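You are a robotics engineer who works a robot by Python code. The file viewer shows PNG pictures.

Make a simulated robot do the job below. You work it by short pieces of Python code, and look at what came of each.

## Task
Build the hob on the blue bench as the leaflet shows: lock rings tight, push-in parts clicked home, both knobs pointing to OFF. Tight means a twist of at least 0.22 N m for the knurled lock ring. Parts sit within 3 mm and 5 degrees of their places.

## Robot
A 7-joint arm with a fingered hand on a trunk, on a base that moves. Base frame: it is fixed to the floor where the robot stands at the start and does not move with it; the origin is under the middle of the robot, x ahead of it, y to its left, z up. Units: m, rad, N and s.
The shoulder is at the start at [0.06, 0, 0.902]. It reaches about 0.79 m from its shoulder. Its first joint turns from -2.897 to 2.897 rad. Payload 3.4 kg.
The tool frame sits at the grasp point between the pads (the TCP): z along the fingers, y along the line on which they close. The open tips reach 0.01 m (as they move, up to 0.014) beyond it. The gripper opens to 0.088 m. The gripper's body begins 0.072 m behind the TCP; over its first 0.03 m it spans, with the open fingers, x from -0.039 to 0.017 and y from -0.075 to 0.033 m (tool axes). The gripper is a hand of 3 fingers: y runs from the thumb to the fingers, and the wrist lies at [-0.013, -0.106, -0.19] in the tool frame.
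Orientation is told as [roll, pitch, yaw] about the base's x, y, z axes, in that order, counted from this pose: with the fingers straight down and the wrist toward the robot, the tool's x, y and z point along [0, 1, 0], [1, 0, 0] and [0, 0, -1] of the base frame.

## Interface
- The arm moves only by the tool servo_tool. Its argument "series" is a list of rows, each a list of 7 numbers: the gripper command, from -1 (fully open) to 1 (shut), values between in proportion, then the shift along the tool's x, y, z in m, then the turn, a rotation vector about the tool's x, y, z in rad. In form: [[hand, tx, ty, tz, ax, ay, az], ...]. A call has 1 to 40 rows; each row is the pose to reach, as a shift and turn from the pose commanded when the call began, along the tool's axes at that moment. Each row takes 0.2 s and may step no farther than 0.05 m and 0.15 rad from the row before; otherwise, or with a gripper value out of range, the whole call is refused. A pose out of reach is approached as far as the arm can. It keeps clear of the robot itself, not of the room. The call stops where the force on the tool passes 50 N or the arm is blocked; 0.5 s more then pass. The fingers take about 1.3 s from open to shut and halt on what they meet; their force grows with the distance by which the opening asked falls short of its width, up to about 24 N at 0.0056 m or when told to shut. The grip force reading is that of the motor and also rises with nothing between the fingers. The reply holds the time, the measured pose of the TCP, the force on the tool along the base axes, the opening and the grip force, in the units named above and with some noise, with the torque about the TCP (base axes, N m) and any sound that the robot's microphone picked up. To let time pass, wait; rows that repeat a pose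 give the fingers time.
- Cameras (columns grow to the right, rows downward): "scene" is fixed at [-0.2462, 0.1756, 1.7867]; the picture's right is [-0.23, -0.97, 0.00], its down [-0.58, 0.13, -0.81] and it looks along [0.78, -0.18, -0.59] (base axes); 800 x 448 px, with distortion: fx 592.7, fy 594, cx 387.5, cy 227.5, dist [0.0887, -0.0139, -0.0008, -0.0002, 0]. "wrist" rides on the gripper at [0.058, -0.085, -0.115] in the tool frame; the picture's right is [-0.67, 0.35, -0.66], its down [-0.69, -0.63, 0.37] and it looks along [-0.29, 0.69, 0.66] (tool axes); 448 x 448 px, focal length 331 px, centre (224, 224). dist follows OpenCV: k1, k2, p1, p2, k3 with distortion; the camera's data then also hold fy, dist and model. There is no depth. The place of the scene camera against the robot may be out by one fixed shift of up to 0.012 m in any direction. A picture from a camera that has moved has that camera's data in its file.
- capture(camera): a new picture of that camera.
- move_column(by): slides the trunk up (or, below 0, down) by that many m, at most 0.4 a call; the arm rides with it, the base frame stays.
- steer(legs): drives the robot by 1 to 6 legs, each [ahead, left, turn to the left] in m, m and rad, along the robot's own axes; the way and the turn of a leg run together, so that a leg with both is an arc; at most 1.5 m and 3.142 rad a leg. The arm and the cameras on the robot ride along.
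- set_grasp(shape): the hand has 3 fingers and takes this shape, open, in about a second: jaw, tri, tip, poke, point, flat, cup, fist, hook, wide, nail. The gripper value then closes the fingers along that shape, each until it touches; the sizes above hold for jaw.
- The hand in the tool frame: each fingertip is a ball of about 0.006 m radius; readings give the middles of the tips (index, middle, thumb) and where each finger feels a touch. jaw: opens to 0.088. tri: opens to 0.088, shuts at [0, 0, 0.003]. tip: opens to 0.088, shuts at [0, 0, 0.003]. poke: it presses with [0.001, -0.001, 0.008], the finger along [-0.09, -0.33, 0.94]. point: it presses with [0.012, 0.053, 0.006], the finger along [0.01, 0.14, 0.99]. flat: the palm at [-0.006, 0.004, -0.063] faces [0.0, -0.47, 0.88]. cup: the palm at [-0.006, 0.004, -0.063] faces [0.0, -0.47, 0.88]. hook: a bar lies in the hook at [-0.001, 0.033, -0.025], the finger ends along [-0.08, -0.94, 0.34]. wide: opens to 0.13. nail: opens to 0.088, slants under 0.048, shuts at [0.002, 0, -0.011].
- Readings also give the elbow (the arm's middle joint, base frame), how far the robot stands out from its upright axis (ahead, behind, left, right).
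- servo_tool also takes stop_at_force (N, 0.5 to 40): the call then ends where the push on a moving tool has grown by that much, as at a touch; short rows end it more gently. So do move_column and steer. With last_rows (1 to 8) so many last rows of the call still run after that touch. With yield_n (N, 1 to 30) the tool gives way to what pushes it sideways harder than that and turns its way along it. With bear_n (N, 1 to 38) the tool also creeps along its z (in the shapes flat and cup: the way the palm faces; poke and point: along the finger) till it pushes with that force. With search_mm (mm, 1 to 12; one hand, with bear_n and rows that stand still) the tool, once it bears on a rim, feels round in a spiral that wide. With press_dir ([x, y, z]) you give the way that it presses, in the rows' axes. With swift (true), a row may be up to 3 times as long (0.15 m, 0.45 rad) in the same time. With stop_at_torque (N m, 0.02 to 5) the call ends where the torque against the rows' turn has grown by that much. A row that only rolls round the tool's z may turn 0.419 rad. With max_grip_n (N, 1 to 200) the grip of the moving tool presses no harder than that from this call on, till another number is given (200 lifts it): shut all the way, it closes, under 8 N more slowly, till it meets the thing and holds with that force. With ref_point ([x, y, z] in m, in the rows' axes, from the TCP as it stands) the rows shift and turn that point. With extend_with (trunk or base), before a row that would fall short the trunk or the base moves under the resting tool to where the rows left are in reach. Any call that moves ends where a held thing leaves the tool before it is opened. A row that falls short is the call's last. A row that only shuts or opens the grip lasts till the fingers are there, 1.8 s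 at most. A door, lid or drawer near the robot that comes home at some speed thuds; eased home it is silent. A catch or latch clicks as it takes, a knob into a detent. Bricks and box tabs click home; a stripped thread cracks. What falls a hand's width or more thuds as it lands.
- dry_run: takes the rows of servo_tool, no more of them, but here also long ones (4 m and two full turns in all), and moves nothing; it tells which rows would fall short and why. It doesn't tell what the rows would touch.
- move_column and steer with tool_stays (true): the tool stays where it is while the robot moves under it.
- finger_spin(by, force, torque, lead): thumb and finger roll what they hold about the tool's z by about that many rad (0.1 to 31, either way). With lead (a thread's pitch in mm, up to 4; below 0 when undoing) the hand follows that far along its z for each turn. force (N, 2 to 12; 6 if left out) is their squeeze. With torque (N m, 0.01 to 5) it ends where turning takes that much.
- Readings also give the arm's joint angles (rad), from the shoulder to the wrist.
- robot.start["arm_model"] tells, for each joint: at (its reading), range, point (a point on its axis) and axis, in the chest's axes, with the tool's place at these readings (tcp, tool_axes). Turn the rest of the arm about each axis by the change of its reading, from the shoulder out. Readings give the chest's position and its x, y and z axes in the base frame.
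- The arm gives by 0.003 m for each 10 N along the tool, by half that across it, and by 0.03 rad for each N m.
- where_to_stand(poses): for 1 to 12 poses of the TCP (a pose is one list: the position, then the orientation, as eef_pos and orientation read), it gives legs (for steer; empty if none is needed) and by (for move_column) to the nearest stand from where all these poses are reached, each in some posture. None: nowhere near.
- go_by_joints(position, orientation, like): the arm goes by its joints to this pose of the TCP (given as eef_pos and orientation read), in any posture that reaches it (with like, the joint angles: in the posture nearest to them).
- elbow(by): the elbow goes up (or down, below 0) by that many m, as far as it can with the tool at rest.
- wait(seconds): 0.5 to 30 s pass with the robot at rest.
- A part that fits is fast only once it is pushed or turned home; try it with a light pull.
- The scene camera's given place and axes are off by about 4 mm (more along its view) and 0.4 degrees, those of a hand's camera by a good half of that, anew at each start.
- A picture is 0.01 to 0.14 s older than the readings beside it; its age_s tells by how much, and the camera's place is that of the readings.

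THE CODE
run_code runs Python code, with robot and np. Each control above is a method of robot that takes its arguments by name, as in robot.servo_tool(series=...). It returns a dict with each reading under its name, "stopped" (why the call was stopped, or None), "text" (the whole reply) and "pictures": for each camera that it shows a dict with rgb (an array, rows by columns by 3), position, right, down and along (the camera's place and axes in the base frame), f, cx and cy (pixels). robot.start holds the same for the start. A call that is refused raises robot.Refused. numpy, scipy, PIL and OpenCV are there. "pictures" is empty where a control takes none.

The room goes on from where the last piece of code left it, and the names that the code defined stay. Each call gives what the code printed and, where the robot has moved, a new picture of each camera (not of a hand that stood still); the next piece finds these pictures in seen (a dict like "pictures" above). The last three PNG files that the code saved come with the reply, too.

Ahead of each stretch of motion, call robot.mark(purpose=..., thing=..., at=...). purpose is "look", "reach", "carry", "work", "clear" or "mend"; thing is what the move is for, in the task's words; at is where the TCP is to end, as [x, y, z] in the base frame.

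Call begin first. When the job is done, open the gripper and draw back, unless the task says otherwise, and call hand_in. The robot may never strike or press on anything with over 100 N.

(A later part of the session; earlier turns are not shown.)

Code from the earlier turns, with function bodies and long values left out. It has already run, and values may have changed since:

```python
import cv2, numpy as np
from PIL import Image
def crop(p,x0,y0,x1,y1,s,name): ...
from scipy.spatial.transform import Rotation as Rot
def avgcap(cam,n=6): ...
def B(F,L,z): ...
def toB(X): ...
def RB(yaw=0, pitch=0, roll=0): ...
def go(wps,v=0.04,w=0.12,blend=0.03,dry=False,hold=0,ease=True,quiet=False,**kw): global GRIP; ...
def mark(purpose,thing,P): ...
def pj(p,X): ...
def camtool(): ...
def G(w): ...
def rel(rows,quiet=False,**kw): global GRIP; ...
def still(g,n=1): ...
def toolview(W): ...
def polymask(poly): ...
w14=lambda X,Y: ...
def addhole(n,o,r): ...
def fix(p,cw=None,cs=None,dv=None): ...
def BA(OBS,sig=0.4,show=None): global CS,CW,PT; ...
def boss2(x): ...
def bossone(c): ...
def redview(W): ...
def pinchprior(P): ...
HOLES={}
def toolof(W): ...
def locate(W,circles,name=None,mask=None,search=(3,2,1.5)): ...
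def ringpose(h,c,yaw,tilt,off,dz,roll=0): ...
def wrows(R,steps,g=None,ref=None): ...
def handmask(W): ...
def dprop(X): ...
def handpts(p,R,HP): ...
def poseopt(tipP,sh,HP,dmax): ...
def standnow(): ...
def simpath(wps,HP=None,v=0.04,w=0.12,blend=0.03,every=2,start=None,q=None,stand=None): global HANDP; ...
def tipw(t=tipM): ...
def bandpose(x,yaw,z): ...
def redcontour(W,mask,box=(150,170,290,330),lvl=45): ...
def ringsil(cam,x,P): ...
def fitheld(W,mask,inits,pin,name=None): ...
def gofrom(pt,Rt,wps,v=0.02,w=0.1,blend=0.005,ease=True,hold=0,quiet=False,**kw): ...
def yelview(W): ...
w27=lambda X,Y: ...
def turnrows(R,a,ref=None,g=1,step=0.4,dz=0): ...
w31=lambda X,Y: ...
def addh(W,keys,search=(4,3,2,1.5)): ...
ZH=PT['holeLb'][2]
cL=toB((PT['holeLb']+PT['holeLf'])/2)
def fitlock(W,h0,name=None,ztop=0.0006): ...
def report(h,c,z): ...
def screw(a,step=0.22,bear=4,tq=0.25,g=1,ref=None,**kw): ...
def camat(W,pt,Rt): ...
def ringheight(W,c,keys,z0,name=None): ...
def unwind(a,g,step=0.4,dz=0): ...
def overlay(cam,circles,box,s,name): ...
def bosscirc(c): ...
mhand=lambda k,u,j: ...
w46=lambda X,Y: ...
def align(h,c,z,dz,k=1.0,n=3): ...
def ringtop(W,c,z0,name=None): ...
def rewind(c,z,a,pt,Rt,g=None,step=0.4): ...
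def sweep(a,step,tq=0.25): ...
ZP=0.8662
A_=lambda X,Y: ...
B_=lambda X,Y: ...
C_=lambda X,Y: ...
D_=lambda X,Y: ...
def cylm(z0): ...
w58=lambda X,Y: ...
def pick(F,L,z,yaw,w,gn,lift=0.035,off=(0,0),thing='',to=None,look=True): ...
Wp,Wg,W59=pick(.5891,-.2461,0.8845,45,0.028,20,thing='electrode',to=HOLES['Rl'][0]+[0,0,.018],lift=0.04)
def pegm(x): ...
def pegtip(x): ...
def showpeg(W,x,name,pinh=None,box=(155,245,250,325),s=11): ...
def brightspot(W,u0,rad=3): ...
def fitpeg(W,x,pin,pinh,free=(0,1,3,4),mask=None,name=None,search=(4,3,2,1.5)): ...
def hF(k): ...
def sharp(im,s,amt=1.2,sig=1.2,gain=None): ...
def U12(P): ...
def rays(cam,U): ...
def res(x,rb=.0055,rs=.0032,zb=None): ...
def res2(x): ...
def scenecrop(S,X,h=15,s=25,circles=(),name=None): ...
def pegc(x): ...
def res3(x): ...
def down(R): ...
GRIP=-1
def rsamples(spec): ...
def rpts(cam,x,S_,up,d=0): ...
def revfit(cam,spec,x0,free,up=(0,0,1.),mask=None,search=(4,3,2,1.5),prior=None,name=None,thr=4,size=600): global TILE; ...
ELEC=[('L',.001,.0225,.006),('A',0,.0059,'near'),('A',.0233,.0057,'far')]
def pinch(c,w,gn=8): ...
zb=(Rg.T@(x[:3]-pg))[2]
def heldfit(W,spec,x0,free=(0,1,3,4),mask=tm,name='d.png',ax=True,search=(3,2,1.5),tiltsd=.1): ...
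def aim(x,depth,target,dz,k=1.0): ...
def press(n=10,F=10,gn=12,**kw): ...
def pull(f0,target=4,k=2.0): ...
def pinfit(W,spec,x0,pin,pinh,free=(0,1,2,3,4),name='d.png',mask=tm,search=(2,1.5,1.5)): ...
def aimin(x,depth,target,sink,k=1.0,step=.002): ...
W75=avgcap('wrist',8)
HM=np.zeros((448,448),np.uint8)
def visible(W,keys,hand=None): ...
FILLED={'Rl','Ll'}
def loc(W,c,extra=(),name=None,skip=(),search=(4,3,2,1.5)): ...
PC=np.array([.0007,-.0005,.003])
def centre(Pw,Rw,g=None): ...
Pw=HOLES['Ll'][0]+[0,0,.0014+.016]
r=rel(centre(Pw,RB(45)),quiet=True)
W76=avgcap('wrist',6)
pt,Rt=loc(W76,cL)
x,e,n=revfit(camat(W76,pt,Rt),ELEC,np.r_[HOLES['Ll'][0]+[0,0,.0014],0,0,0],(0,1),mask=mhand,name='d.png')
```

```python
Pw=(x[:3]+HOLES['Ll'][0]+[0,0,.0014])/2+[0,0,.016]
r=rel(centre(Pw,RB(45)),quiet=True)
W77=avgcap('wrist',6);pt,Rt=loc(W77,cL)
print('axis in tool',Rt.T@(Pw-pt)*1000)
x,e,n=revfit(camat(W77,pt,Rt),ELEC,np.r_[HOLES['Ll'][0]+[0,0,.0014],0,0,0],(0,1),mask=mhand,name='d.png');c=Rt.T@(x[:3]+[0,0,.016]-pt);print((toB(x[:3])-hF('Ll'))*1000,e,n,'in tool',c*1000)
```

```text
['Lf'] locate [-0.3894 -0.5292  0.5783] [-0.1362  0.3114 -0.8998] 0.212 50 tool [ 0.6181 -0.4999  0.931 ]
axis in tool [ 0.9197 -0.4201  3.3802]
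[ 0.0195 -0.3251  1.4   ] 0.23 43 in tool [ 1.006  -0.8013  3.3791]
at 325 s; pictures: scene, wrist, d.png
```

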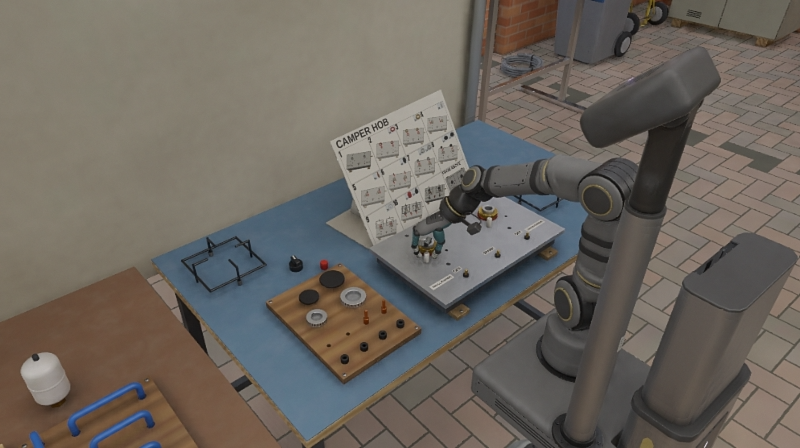

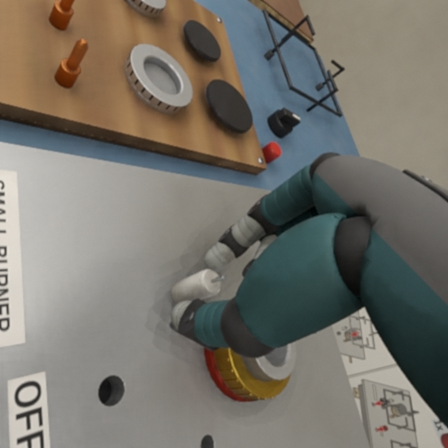

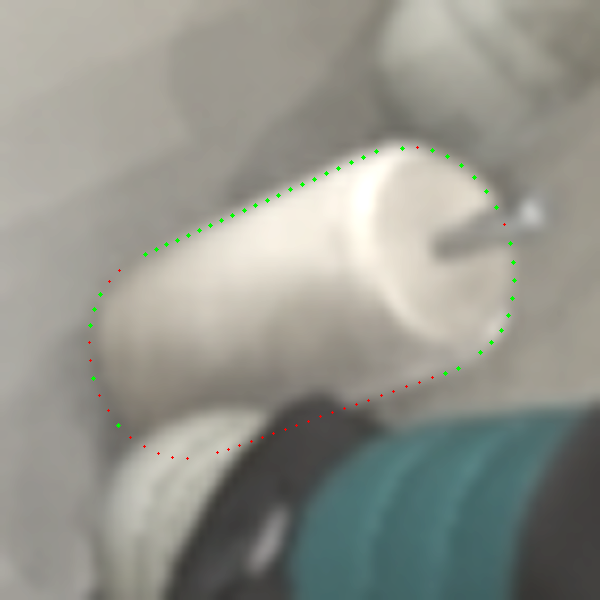

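```python
mark('work','electrode',HOLES['Ll'][0]+[0,0,.019])
r=rel(still(1,3),max_grip_n=8);print(r['fingertips'])
r=rel(wrows(Rt,[(0,0,d) for d in(.002,.006,.0095,.0095,.007,.004,.001)]),stop_at_force=4)
W78=avgcap('wrist',4);pt,Rt=loc(W78,cL);print('gap',pt[2]-.0194-ZH)
if r['stopped'] is None:
    r=press(7,F=8,gn=8)
W79=avgcap('wrist',4);pt,Rt=loc(W79,cL)
Image.fromarray(np.hstack([sharp(W['rgb'][245:325,150:240],8,gain=(0,200)) for W in(W78,W79)])).save('c.png')
```

```text
t 326.4 stop None | FLz [ 0.6175 -0.5002  0.9313] rpy [-0.1 -0.2 45. ] | f [ 0.1 -0.3  0.9] tq [-0.02, 0.01, -0.02] | open 0.0077 gf 8.1 | q [ 0.43 -0.15  0.45  2.22  0.81  0.71 -1.3 ]
   > mean force: [-0.02, 0.19, 0.1]
   > touch: [[0.0008, 0.0048, 0.0025], -, [0.0002, -0.0062, 0.002]]
   > joints allow a turn about the tool's z of: [0.698, -2.967]
[[0.0009, 0.0082, 0.0033], [-0.0069, -0.0031, -0.0472], [-0.0001, -0.01, 0.0024]]
t 328.4 stop None | FLz [ 0.6173 -0.4991  0.9319] rpy [-0.1 -0.2 45. ] | f [ 0.7 -0.7  0.1] tq [0.02, 0.02, 0.02] | open 0.0077 gf 7.8 | q [ 0.43 -0.15  0.44  2.23  0.81  0.72 -1.3 ]
   > touch: [[0.0007, 0.0063, 0.0038], -, [0.0002, -0.0062, 0.002]]
   > joints allow a turn about the tool's z of: [0.698, -2.967]
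['Lf'] locate [ 1.1646  0.8448 -0.9247] [-0.0343  0.6262 -0.0916] 0.196 51 tool [ 0.6172 -0.4991  0.9318]
gap 0.0022180215099903977
t 330.2 stop None | FLz [ 0.6173 -0.4997  0.9281] rpy [-0.1 -0.2 44.9] | f [ 1.1 -1.8  7.8] tq [0.02, 0.0, 0.04] | open 0.0081 gf 7.9 | q [ 0.42 -0.14  0.44  2.23  0.82  0.7  -1.31]
   > mean force: [1.23, -0.81, 5.18]
   > touch: [[0.0013, 0.0046, 0.0032], -, [0.0001, -0.0067, 0.0021]]
   > joints allow a turn about the tool's z of: [0.873, -2.967]
   > heard: snap
['Lf'] locate [ 0.0412 -1.0472  0.374 ] [-0.5522  0.2111  0.197 ] 0.211 51 tool [ 0.6177 -0.4996  0.9278]
at 330 s; pictures: scene, wrist, c.png
```

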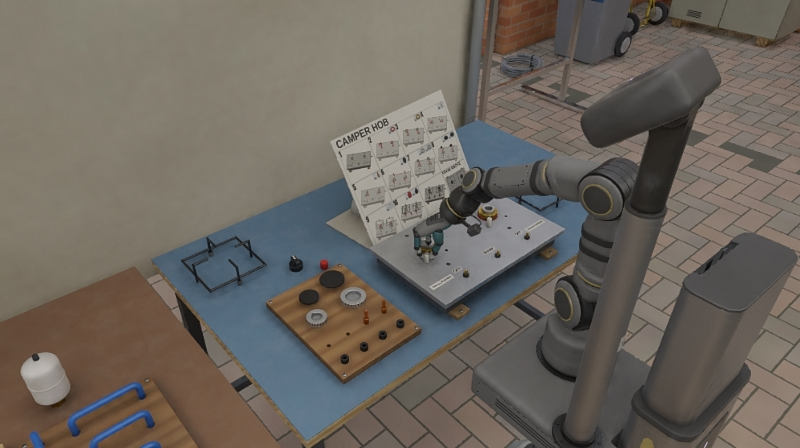

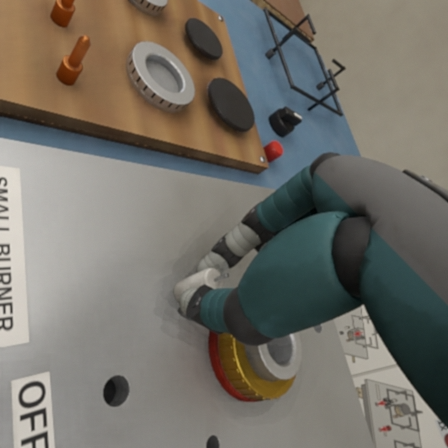

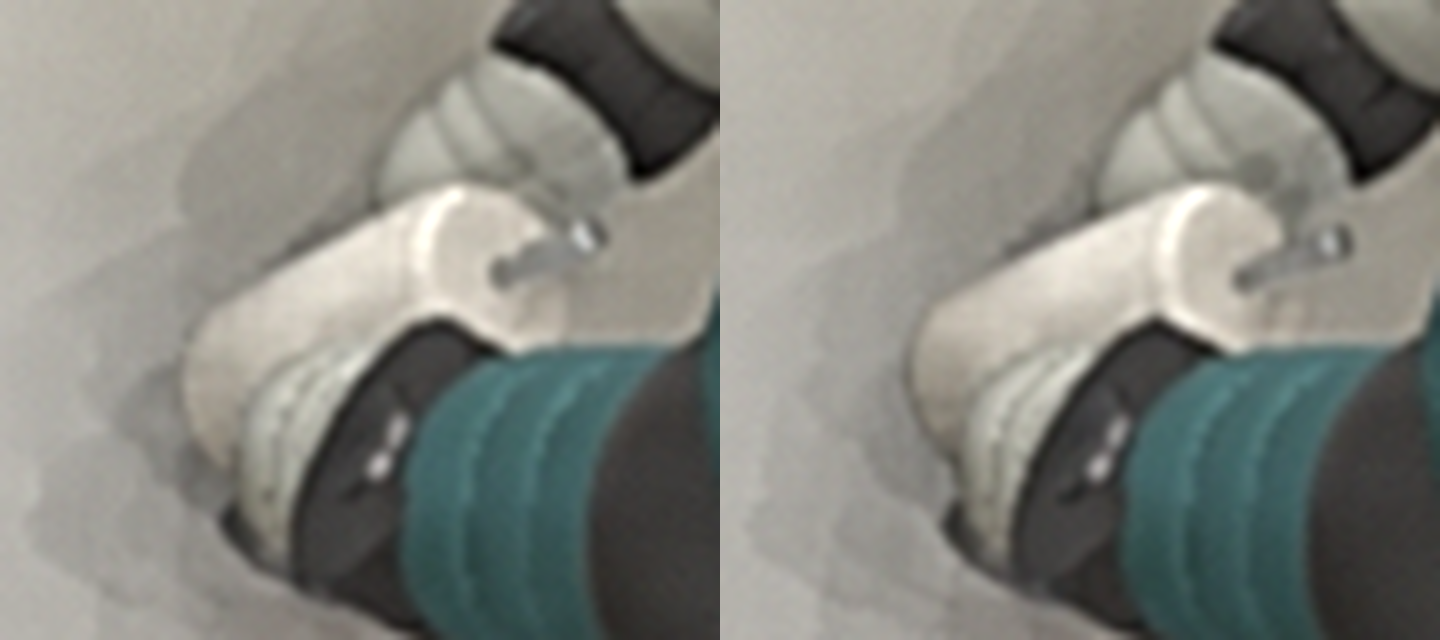

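```python
def pull(f0,target=3.3,k=2.1):
    d=(f0+target)/k/1000;R_=camtool()[1]
    return rel(wrows(R_,[(0,0,d*t) for t in (.45,.8,1,1,1)]))
r=pull(7.8)
```

```text
t 331.3 stop None | FLz [ 0.6184 -0.5005  0.9293] rpy [ 0.  -0.1 45. ] | f [ 1.1 -2.4 -1.1] tq [0.0, -0.02, 0.02] | open 0.0071 gf 8.4 | q [ 0.42 -0.15  0.44  2.23  0.81  0.71 -1.3 ]
   > mean force: [2.12, -0.69, -0.97]
   > touch: [[0.0012, 0.0049, 0.003], -, [0.0011, -0.0061, 0.0025]]
   > joints allow a turn about the tool's z of: [0.873, -2.967]
at 331 s; pictures: scene, wrist
```

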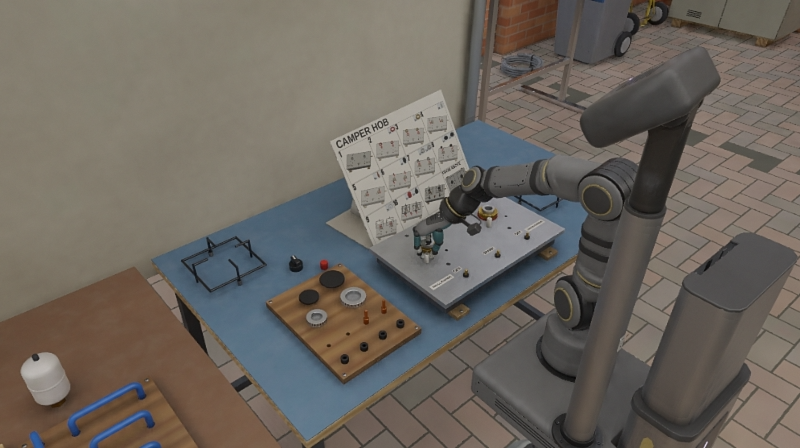

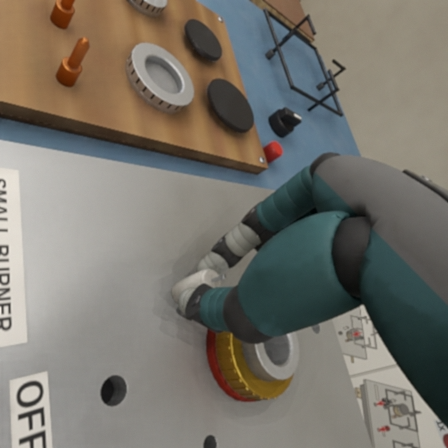

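```python
r=rel([[1,.0006*t,0,-.0017*t,0,0,0] for t in (.6,1,1,1)])
```

```text
t 332.2 stop None | FLz [ 0.6182 -0.4996  0.9291] rpy [ 0.  -0.1 45. ] | f [ 1.2 -4.  -5.1] tq [0.02, -0.02, 0.01] | open 0.0068 gf 8.0 | q [ 0.42 -0.15  0.44  2.23  0.81  0.71 -1.3 ]
   > mean force: [2.77, -1.28, -4.49]
   > touch: [[0.0002, 0.0044, 0.0035], -, [-0.0006, -0.0058, 0.0034]]
   > joints allow a turn about the tool's z of: [0.698, -2.967]
at 332 s; pictures: scene, wrist
```

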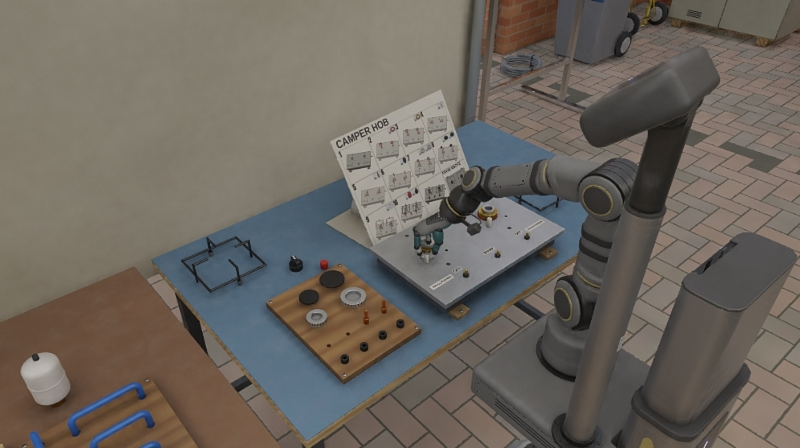

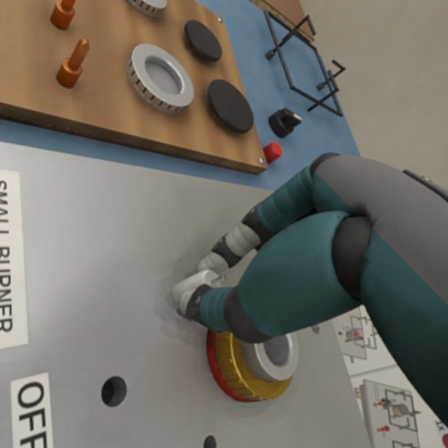

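```python
THC=[('L',.001,.0115,.006),('A',0,.0059,'near'),('L',.019,.031,.003),('A',.0122,.0058,'far')]
x,e,n=revfit(W59,THC[:3],np.r_[B(.5892,-.2958,ZP),0,0,0],(0,1,5),name='d.png',size=800);print(toB(x[:3]),x[5],e,n)
cam=fix(W59)
for z in (.012,.013,.034,.035,.036): print(z,pj(cam,x[:3]+[0,0,z]))
crop(W59,140,380,210,430,14,'c.png')
```

```text
[ 0.5898 -0.2963  0.8662] 0.0002350904691524659 0.37 60
0.012 [[169.992  403.1803]]
0.013 [[171.0826 403.18  ]]
0.034 [[196.1758 403.1729]]
0.035 [[197.4854 403.1725]]
0.036 [[198.8065 403.1722]]
at 332 s; pictures: d.png, c.png
```

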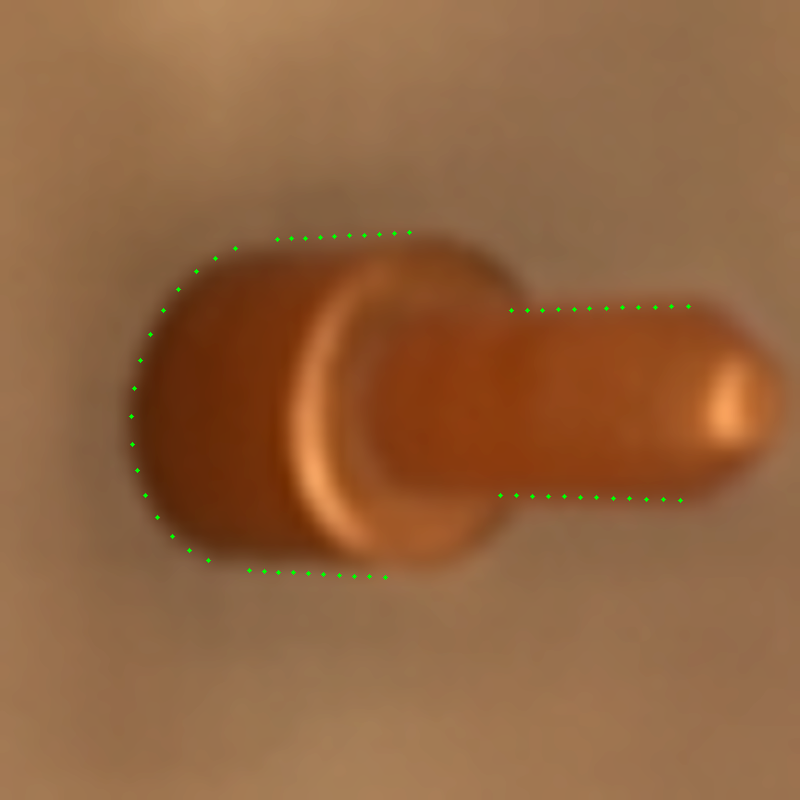

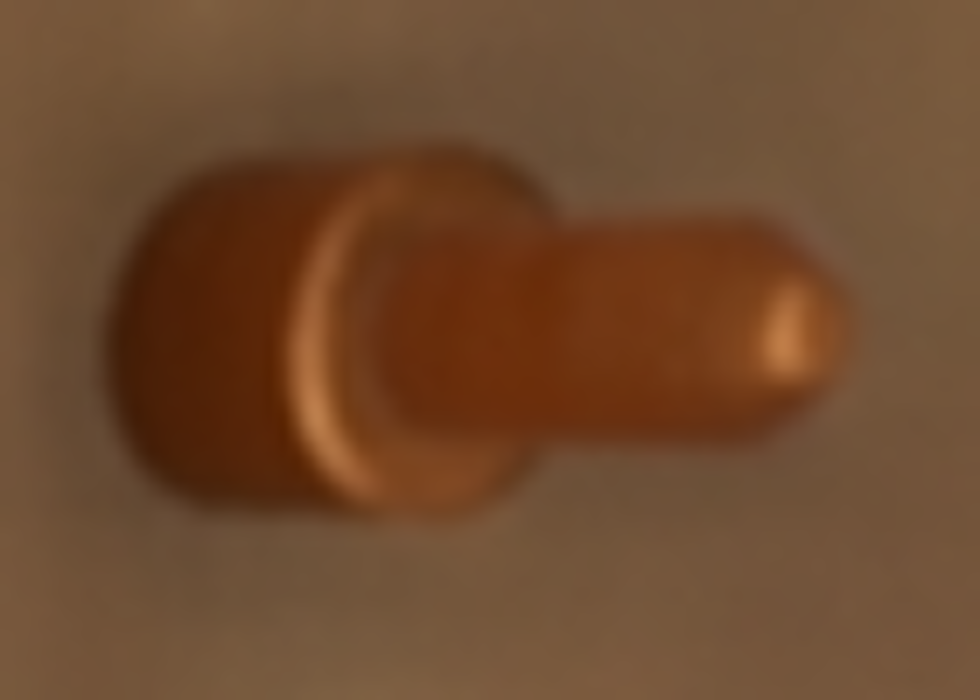

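```python
THC=[('L',.001,.011,.0058),('A',0,.0058,'near'),('L',.018,.030,.0034),('A',.0345,.002,'far')]
PC=np.array([.0006,-.0006,.003])
def letgo(thing,w=.026):
    p,_=camtool();mark('clear',thing,p+[0,0,.04])
    return rel([[G(w),0,0,.001,0,0,0]],quiet=True)
def reach(thing,F,L,hp,yaw,via,spec,w=.026,z0=ZP,v=.04):
    """via: way points before the final descent; hp: height of the pinch over the part's base"""
    R=RB(yaw);P=B(F,L,z0+hp)-R@PC;mark('reach',thing,P)
    r=go(list(via)+[(P+[0,0,.055],R,G(w)),(P+[0,0,.022],R),(P,R)],v=v,blend=.02,hold=1)
    return sense(spec,F,L,hp,z0)
def sense(spec,F,L,hp,z0=ZP):
    global pt,Rt,Wp
    Wp=avgcap('wrist',4);pt,Rt=toolof(Wp)
    x,e,n=revfit(Wp,spec,np.r_[B(F,L,z0),0,0,0],(0,1),name='c.png',mask=mhand,search=(6,4,2,1.5));c=Rt.T@(x[:3]+[0,0,hp]-pt)
    print('part',toB(x[:3]),e,n,'pinch point in tool',(c*1000).round(2));return x,c
letgo('electrode');p,Rn=camtool()
x,c=reach('thermocouple',.5895,-.3455,.009,20,[(p+[0,0,.04],RB(45)),(B(.605,-.45,.975),RB(35))],THC)
```

```text
t 335.5 stop None | FLz [ 0.5919 -0.3452  0.8788] rpy [ 0.1  0.3 20.1] | f [ 0.   0.9 -0.6] tq [0.0, 0.03, -0.04] | open 0.0236 gf 0.1 | q [ 1.03 -0.35  1.64  2.22  0.44  0.3  -0.01]
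   > joints allow a turn about the tool's z of: [0.0, -0.175]
part [ 0.5902 -0.3454  0.8662] 0.2 37 pinch point in tool [ 1.52 -1.92  2.69]
at 336 s; pictures: scene, wrist, c.png
```

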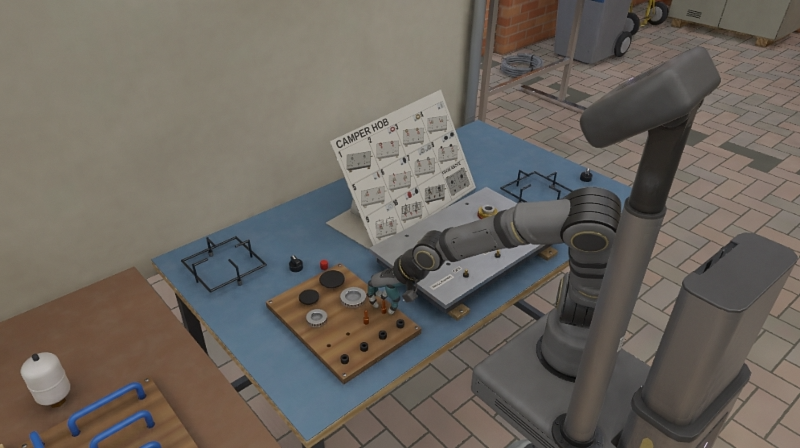

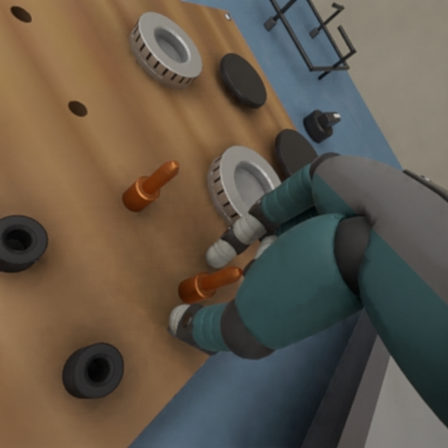

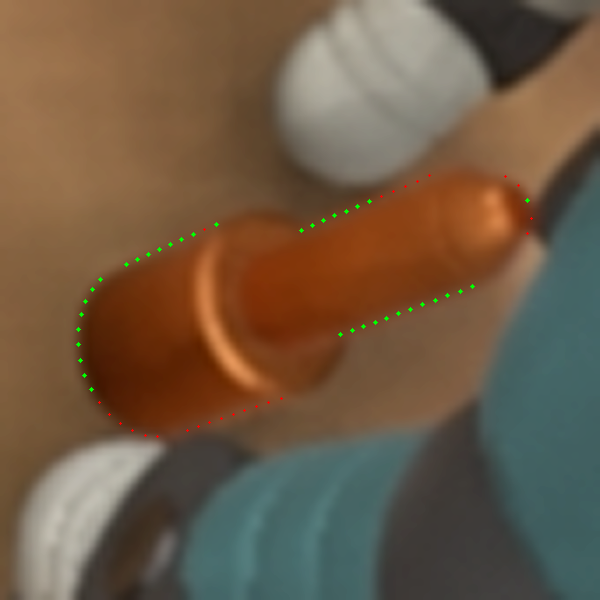

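```python
def take(thing,x,c,hp,hole,yaw,via,stem=.0115,w=.02,gn=8,v=.035,above=.005,cb=None):
    global pt,Rt,Wh,zb
    d=c-PC;d[2]=np.clip(d[2],-.001,.001);r=pinch(d,w,gn)
    zb=c[2]-d[2]+hp
    R=RB(yaw);P=HOLES[hole][0]+[0,0,above+stem]-R@np.array([PC[0],PC[1],zb]);mark('carry',thing,P)
    r=rel([[1,0,0,-d,0,0,0] for d in (.002,.007,.016)],quiet=True);print('lift',r['force'],r['opening'],r['stopped'])
    if r['opening']<.003 or r['stopped']: return None
    p,Rn=camtool()
    r=go([(p+[0,0,.035],Rn)]+list(via)+[(P+[0,0,.03],R),(P,R)],v=v,blend=.02,hold=1)
    if r: print(r['fingertips'],r['elbow'])
    Wh=avgcap('wrist',8);pt,Rt=loc(Wh,cb,name='l.png');return r
r=take('thermocouple',x,c,.009,'Lr',-20,[(B(.585,-.42,.985),RB(12)),(B(.585,-.53,.985),RB(-10))],cb=cL)
Image.fromarray(sharp(Wh['rgb'][245:325,160:260],10,gain=(0,200))).save('c.png')
```

```text
t 337.5 stop None | FLz [ 0.5887 -0.3449  0.8783] rpy [ 0.2  0.2 20.1] | f [0.9 0.5 0.8] tq [0.02, -0.04, 0.01] | open 0.0057 gf 8.6 | q [ 1.01 -0.35  1.63  2.22  0.44  0.3  -0.  ]
   > mean force: [0.85, 0.73, 0.2]
   > touch: [[0.0001, 0.005, 0.0043], -, [-0.0008, -0.0071, 0.0021]]
   > joints allow a turn about the tool's z of: [0.0, -0.175]
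[[0.001, 0.0078, 0.0037], [-0.0073, -0.0031, -0.0473], [-0.0002, -0.011, 0.0018]]
lift [-0.2, -0.2, -0.6] 0.0056 None
t 341.5 stop None | FLz [ 0.6164 -0.5671  0.9361] rpy [  0.1  -0.1 -19.8] | f [ 0.2  0.4 -0.4] tq [0.0, 0.01, 0.0] | open 0.0036 gf 7.9 | q [ 0.74 -0.44  0.82  2.34  0.08  0.51  0.42]
   > touch: [[0.0006, 0.0041, 0.0042], -, [-0.0006, -0.0073, 0.0035]]
   > joints allow a turn about the tool's z of: [2.967, -3.491]
[[0.0005, 0.0068, 0.0042], [-0.0077, -0.0016, -0.049], [-0.0004, -0.0109, 0.0033]] [0.4332, -0.358, 1.2276]
['Lb', 'Lf'] locate [ 0.8223 -0.4526 -0.2607] [-2.3696  1.2628 -0.5826] 0.193 108 tool [ 0.6153 -0.5663  0.9372]
at 341 s; pictures: scene, wrist, l.png, c.png
```

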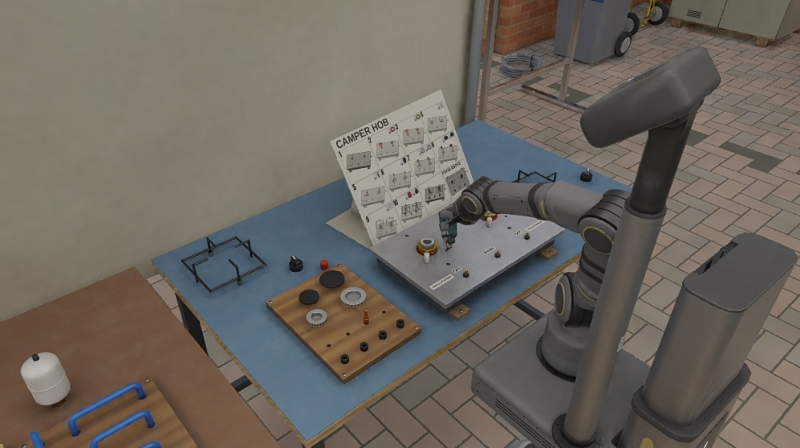

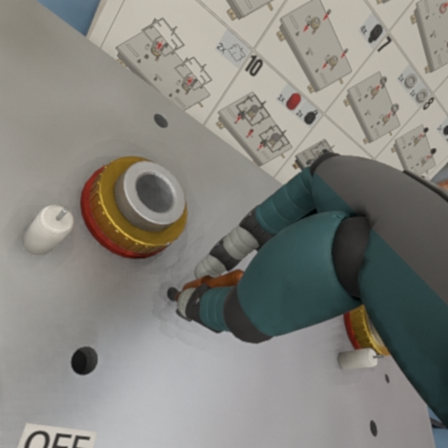

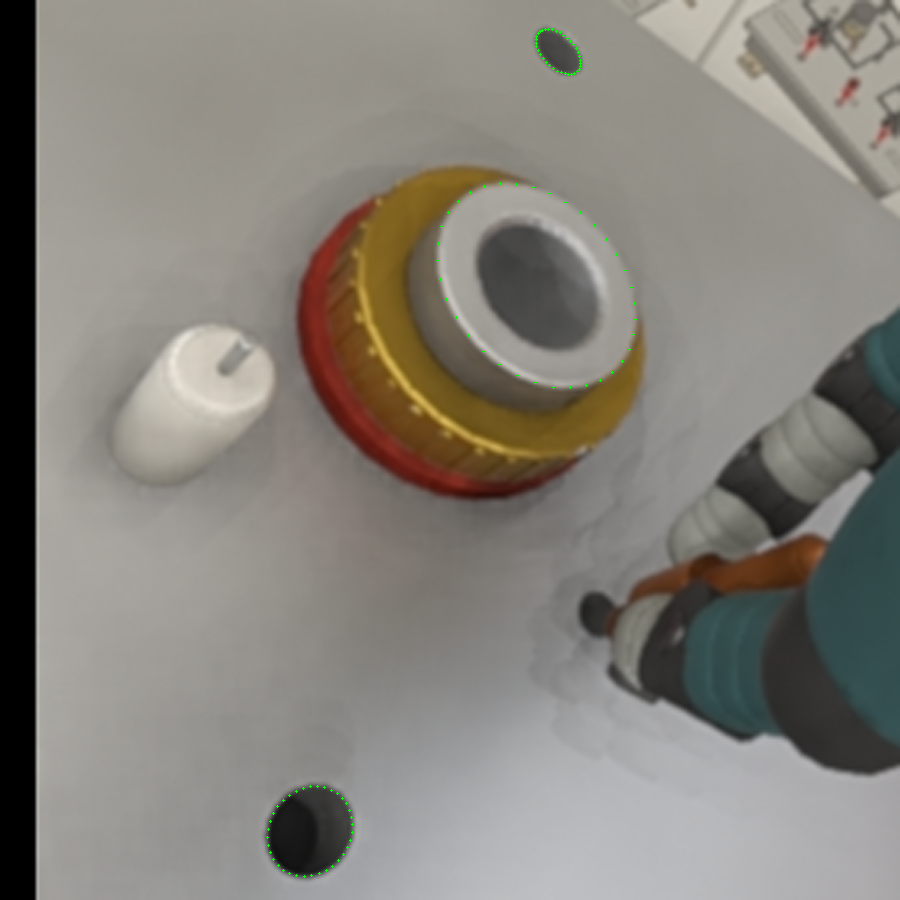

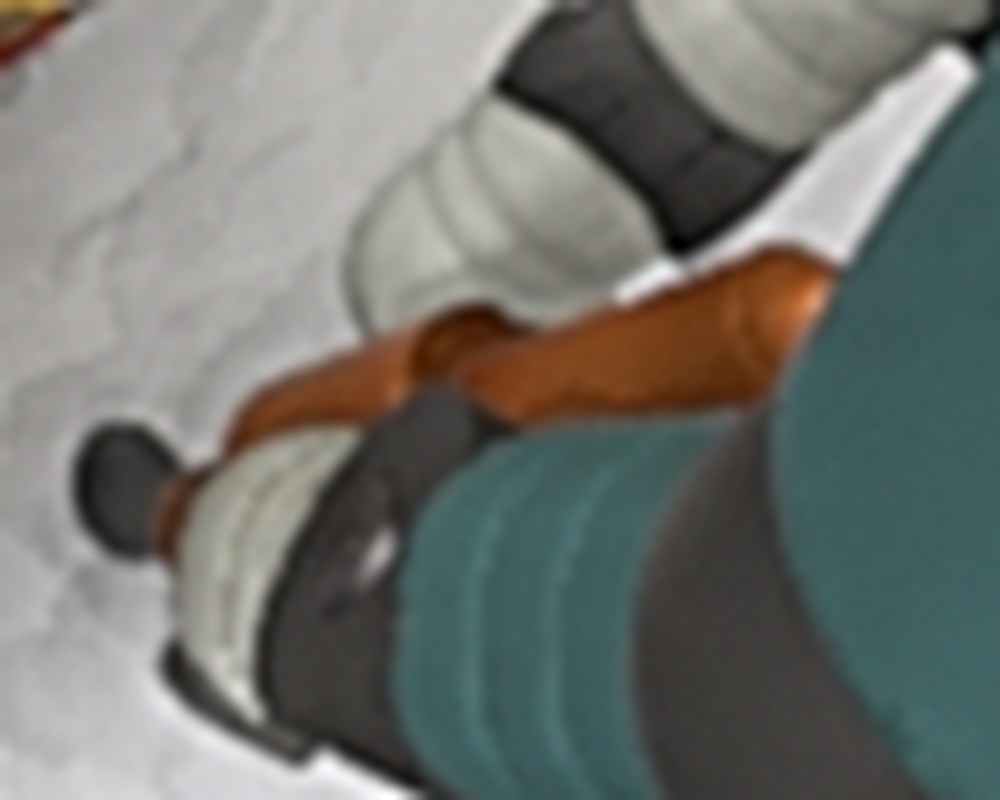

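```python
tm2=polymask([(177,297),(179,291),(186,287),(196,286),(199,283),(204,282),(213,286),(235,285),(238,277),(244,268),(260,262),(260,330),(174,330),(174,305)])
THH=[('L',.001,.011,.0058),('A',0,.0058,'near'),('L',.018,.030,.0034),('A',.0115,.0056,'far'),('A',-.009,.003,'near')]
def heldfit(W,spec,x0,free=(0,1,2,3,4),mask=tm2,name='d.png',search=(4,3,2,1.5),tiltsd=(.08,.2),zsd=.001,thr=4):
    x0=np.array(x0,float)
    def pr(x):
        a=Rot.from_rotvec([x[3],x[4],0]).apply([0,0,1.]);c=x[:3]-a*(x[2]-.003)/a[2]
        return np.r_[x[3]/tiltsd[0],x[4]/tiltsd[1],(c[0]-.0003)/.0015,(c[1]+.001)/.001,(x[2]-x0[2])/zsd]
    x,e,n=revfit(toolview(W),spec,x0,free,up=(0,0,-1.),mask=mask,name=name,prior=pr,search=search,size=800,thr=thr)
    print('held',(x[:3]*1000).round(2),'tilt',np.degrees(x[3:5]).round(1),e,n);return x
xh=heldfit(Wh,THH,[0,-.001,zb,0,.05,0])
rows=aimin(xh,.0105,HOLES['Lr'][0],.007)
```

```text
held [-0.89 -1.72 11.9 ] tilt [4.4 4.2] 0.16 33
point off [-3.83 -0.36  4.57] lean [-5.5 -2.4 -0. ]
at 341 s; pictures: d.png
```

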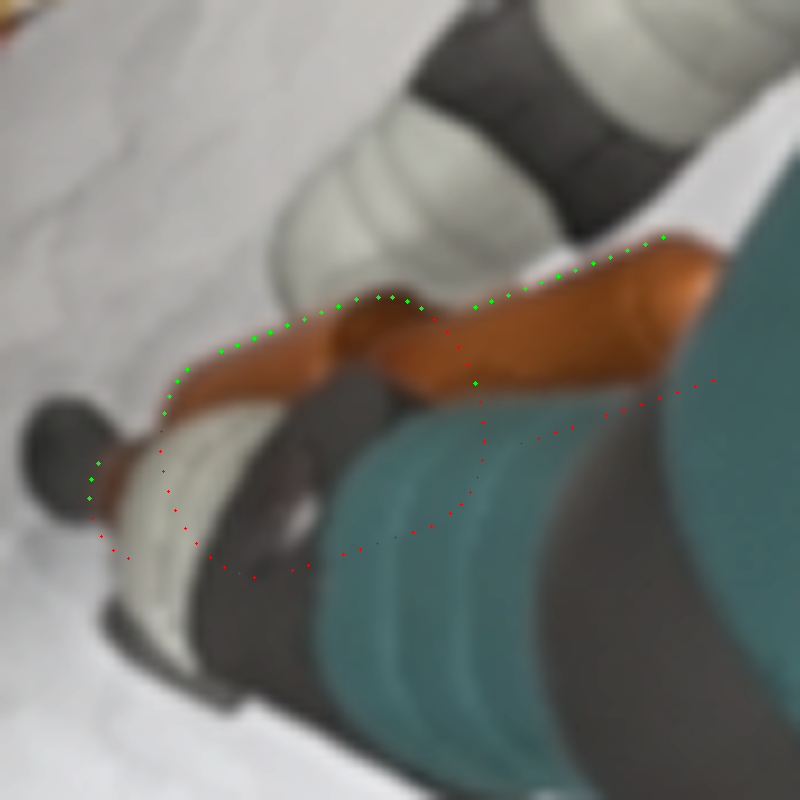

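```python
mark('work','thermocouple',HOLES['Lr'][0]+[0,0,.012])
r=rel(aimin(xh,.0105,HOLES['Lr'][0],.007,k=.85),stop_at_force=3)
Wi=avgcap('wrist',6);pt,Rt=loc(Wi,cL);gap=pt[2]-xh[2]-ZH;print('gap',gap)
if gap<.006:
    r=press(7,F=8,gn=8)
Wj=avgcap('wrist',6);pt,Rt=loc(Wj,cL)
Image.fromarray(np.hstack([sharp(W['rgb'][245:325,160:255],8,gain=(0,200)) for W in(Wi,Wj)])).save('c.png')
```

```text
point off [-3.83 -0.36  4.57] lean [-4.7 -2.1 -0. ]
t 343.4 stop stopped in row 7: the force on the tool changed by as much as was asked; the commanded pose now lies on the row's line, as far along as the tool got | FLz [ 0.6186 -0.5653  0.9328] rpy [ -3.7  -3.6 -19.7] | f [ 0.5 -0.6  1.4] tq [0.0, -0.01, -0.02] | open 0.0036 gf 7.8 | q [ 0.82 -0.48  0.94  2.36  0.01  0.47  0.5 ]
   > touch: [[0.0001, 0.0038, 0.0049], -, [0.0004, -0.0073, 0.0025]]
   > joints allow a turn about the tool's z of: [0.0, -3.491]
   > stopped in row 7: the force on the tool changed by as much as was asked; the commanded pose now lies on the row's line, as far along as the tool got
['Lb', 'Lf'] locate [ 1.2688 -0.5238 -1.1347] [-0.8874  0.5237 -1.285 ] 0.198 108 tool [ 0.6187 -0.5648  0.9326]
gap 0.0104631512348482
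['Lb', 'Lf'] locate [ 1.2582 -0.5269 -1.1332] [-0.8663  0.5316 -1.2258] 0.197 108 tool [ 0.6187 -0.5648  0.9326]
at 343 s; pictures: scene, wrist, c.png
```

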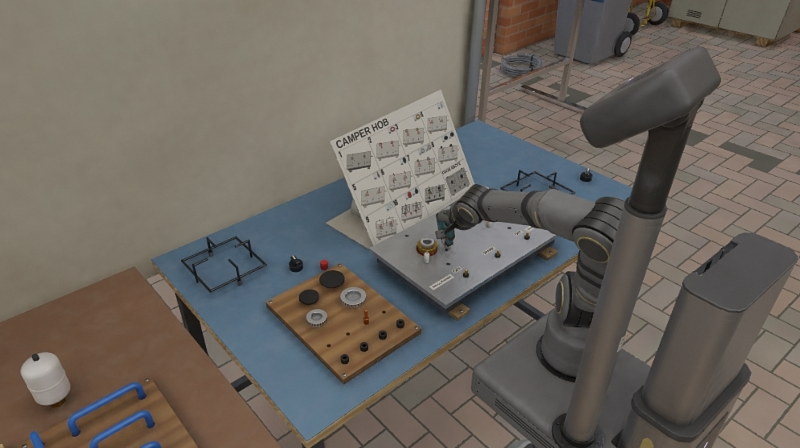

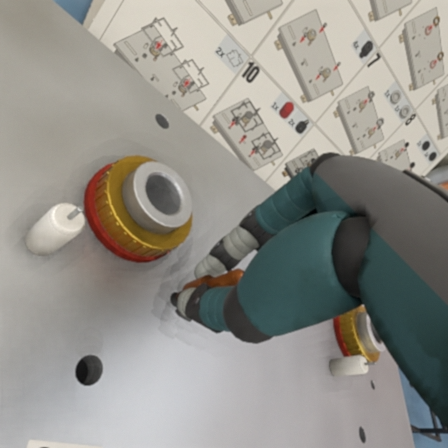

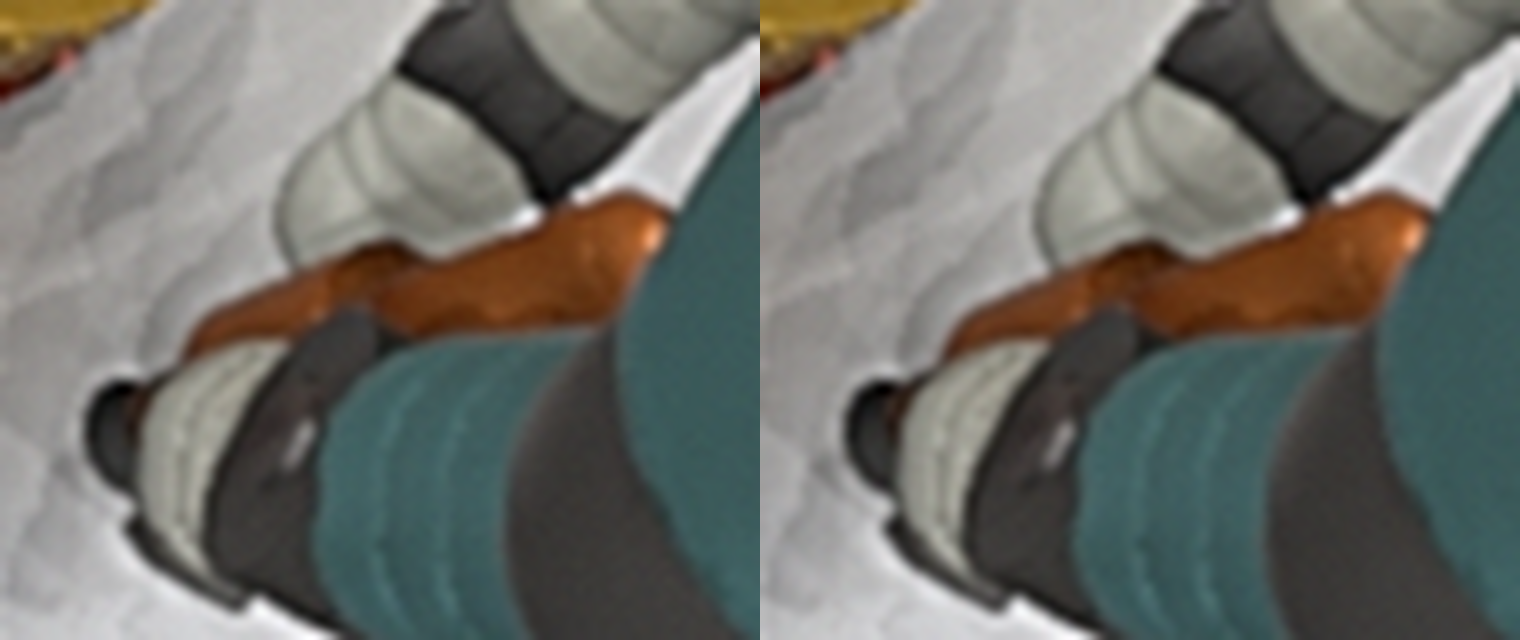

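```python
Wj=avgcap('wrist',16);pt,Rt=locate(Wj,[HOLES['Lf'],HOLES['Lb'],bosscirc(cL),(HOLES['Lr'][0],.00355,'near')],mask=lambda k,u,j: mhand(k,u,j) if j<3 else u[0]>175,name='l.png')
xh2=heldfit(Wj,THH[:4],xh)
rows=aimin(xh2,.0105,HOLES['Lr'][0],.007)
cam=camat(Wj,pt,Rt);a=Rot.from_rotvec([xh2[3],xh2[4],0]).apply([0,0,1.])
overlay(cam,[(HOLES['Lr'][0],.00355,(0,255,0)),(pt+Rt@(xh2[:3]+a*.0095),.0032,(255,0,0))],(165,280,200,315),25,'c.png')
```

```text
locate [ 1.2642 -0.5279 -1.1271] [-0.7935  0.577  -1.377 ] 0.169 122 tool [ 0.6187 -0.5648  0.9326]
held [-1.12 -1.34 10.8 ] tilt [3.  2.7] 0.16 28
point off [ 0.74 -1.34  1.1 ] lean [1.1 0.4 0. ]
at 343 s; pictures: l.png, d.png, c.png
```

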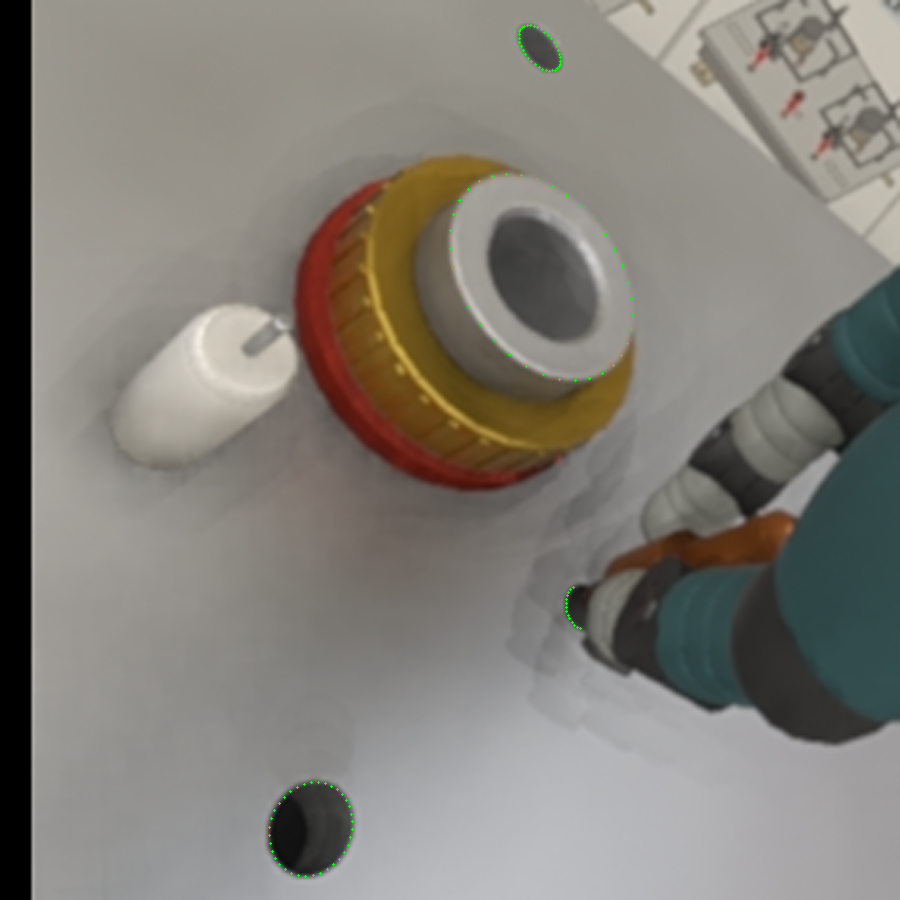

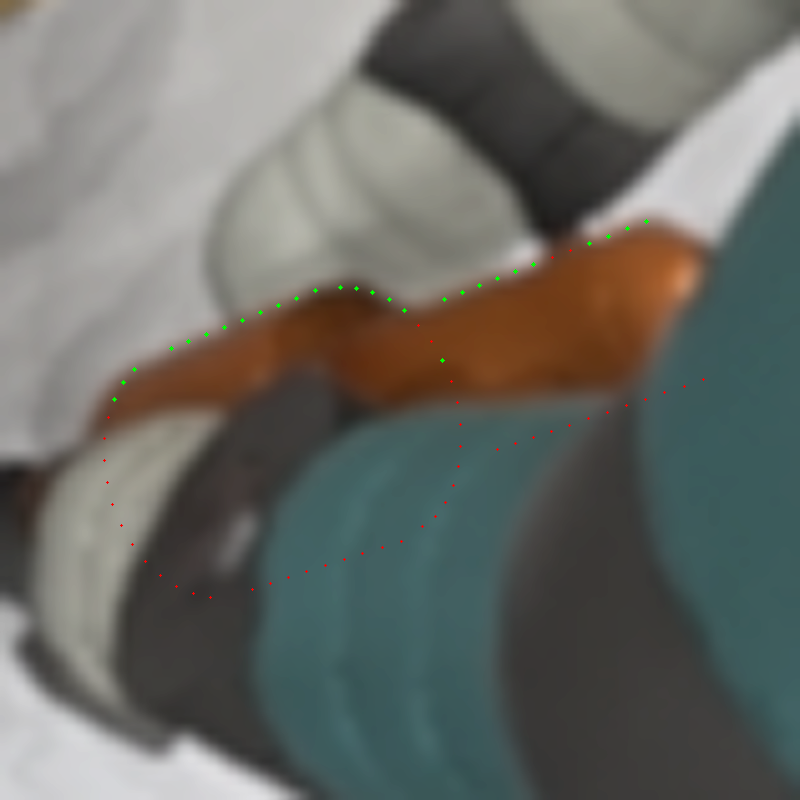

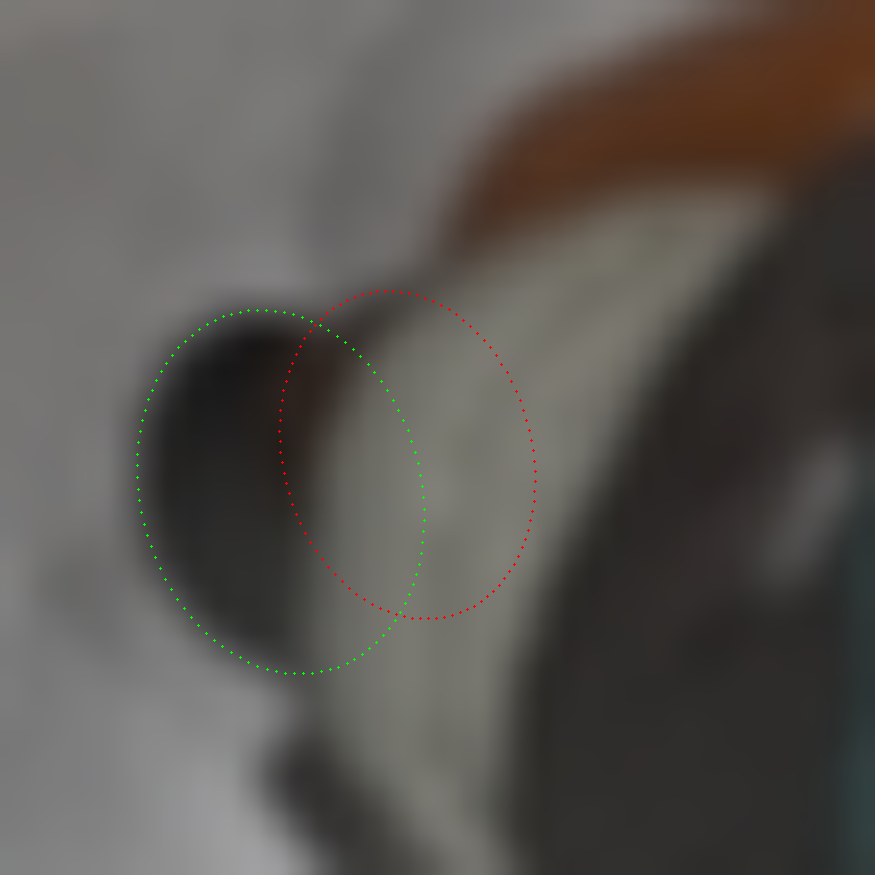

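```python
dF,dL=-.0010,.0019
r=rel(wrows(Rt,[(0,0,.0015),(dF,dL,.002),(dF,dL,.001)]+[(dF,dL,-d) for d in(.001,.003,.005,.007)]),stop_at_force=3)
Wi=avgcap('wrist',6);pt,Rt=loc(Wi,cL);gap=pt[2]-xh[2]-ZH;print('gap',gap)
if gap<.006:
    r=press(7,F=8,gn=8)
Wj=avgcap('wrist',6);pt,Rt=loc(Wj,cL)
Image.fromarray(np.hstack([sharp(W['rgb'][245:325,160:255],8,gain=(0,200)) for W in(Wi,Wj)])).save('c.png')
```

```text
t 345.4 stop stopped in row 7: the force on the tool changed by as much as was asked; the commanded pose now lies on the row's line, as far along as the tool got | FLz [ 0.6186 -0.5632  0.9282] rpy [ -3.6  -3.4 -19.8] | f [-0.4  0.5  0.2] tq [-0.01, 0.02, 0.0] | open 0.0036 gf 7.8 | q [ 0.82 -0.48  0.96  2.37  0.01  0.46  0.52]
   > touch: [[0.0, 0.004, 0.0043], -, [0.0003, -0.0066, 0.0037]]
   > joints allow a turn about the tool's z of: [0.0, -3.491]
   > stopped in row 7: the force on the tool changed by as much as was asked; the commanded pose now lies on the row's line, as far along as the tool got
['Lb', 'Lf'] locate [ 0.9385 -0.083  -0.4206] [-1.1739  1.5848 -1.0308] 0.187 108 tool [ 0.6176 -0.5625  0.9289]
gap 0.006751435159851882
['Lb', 'Lf'] locate [ 0.9399 -0.0921 -0.4196] [-1.141   1.6368 -1.0166] 0.183 107 tool [ 0.6176 -0.5625  0.9289]
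at 345 s; pictures: scene, wrist, c.png
```

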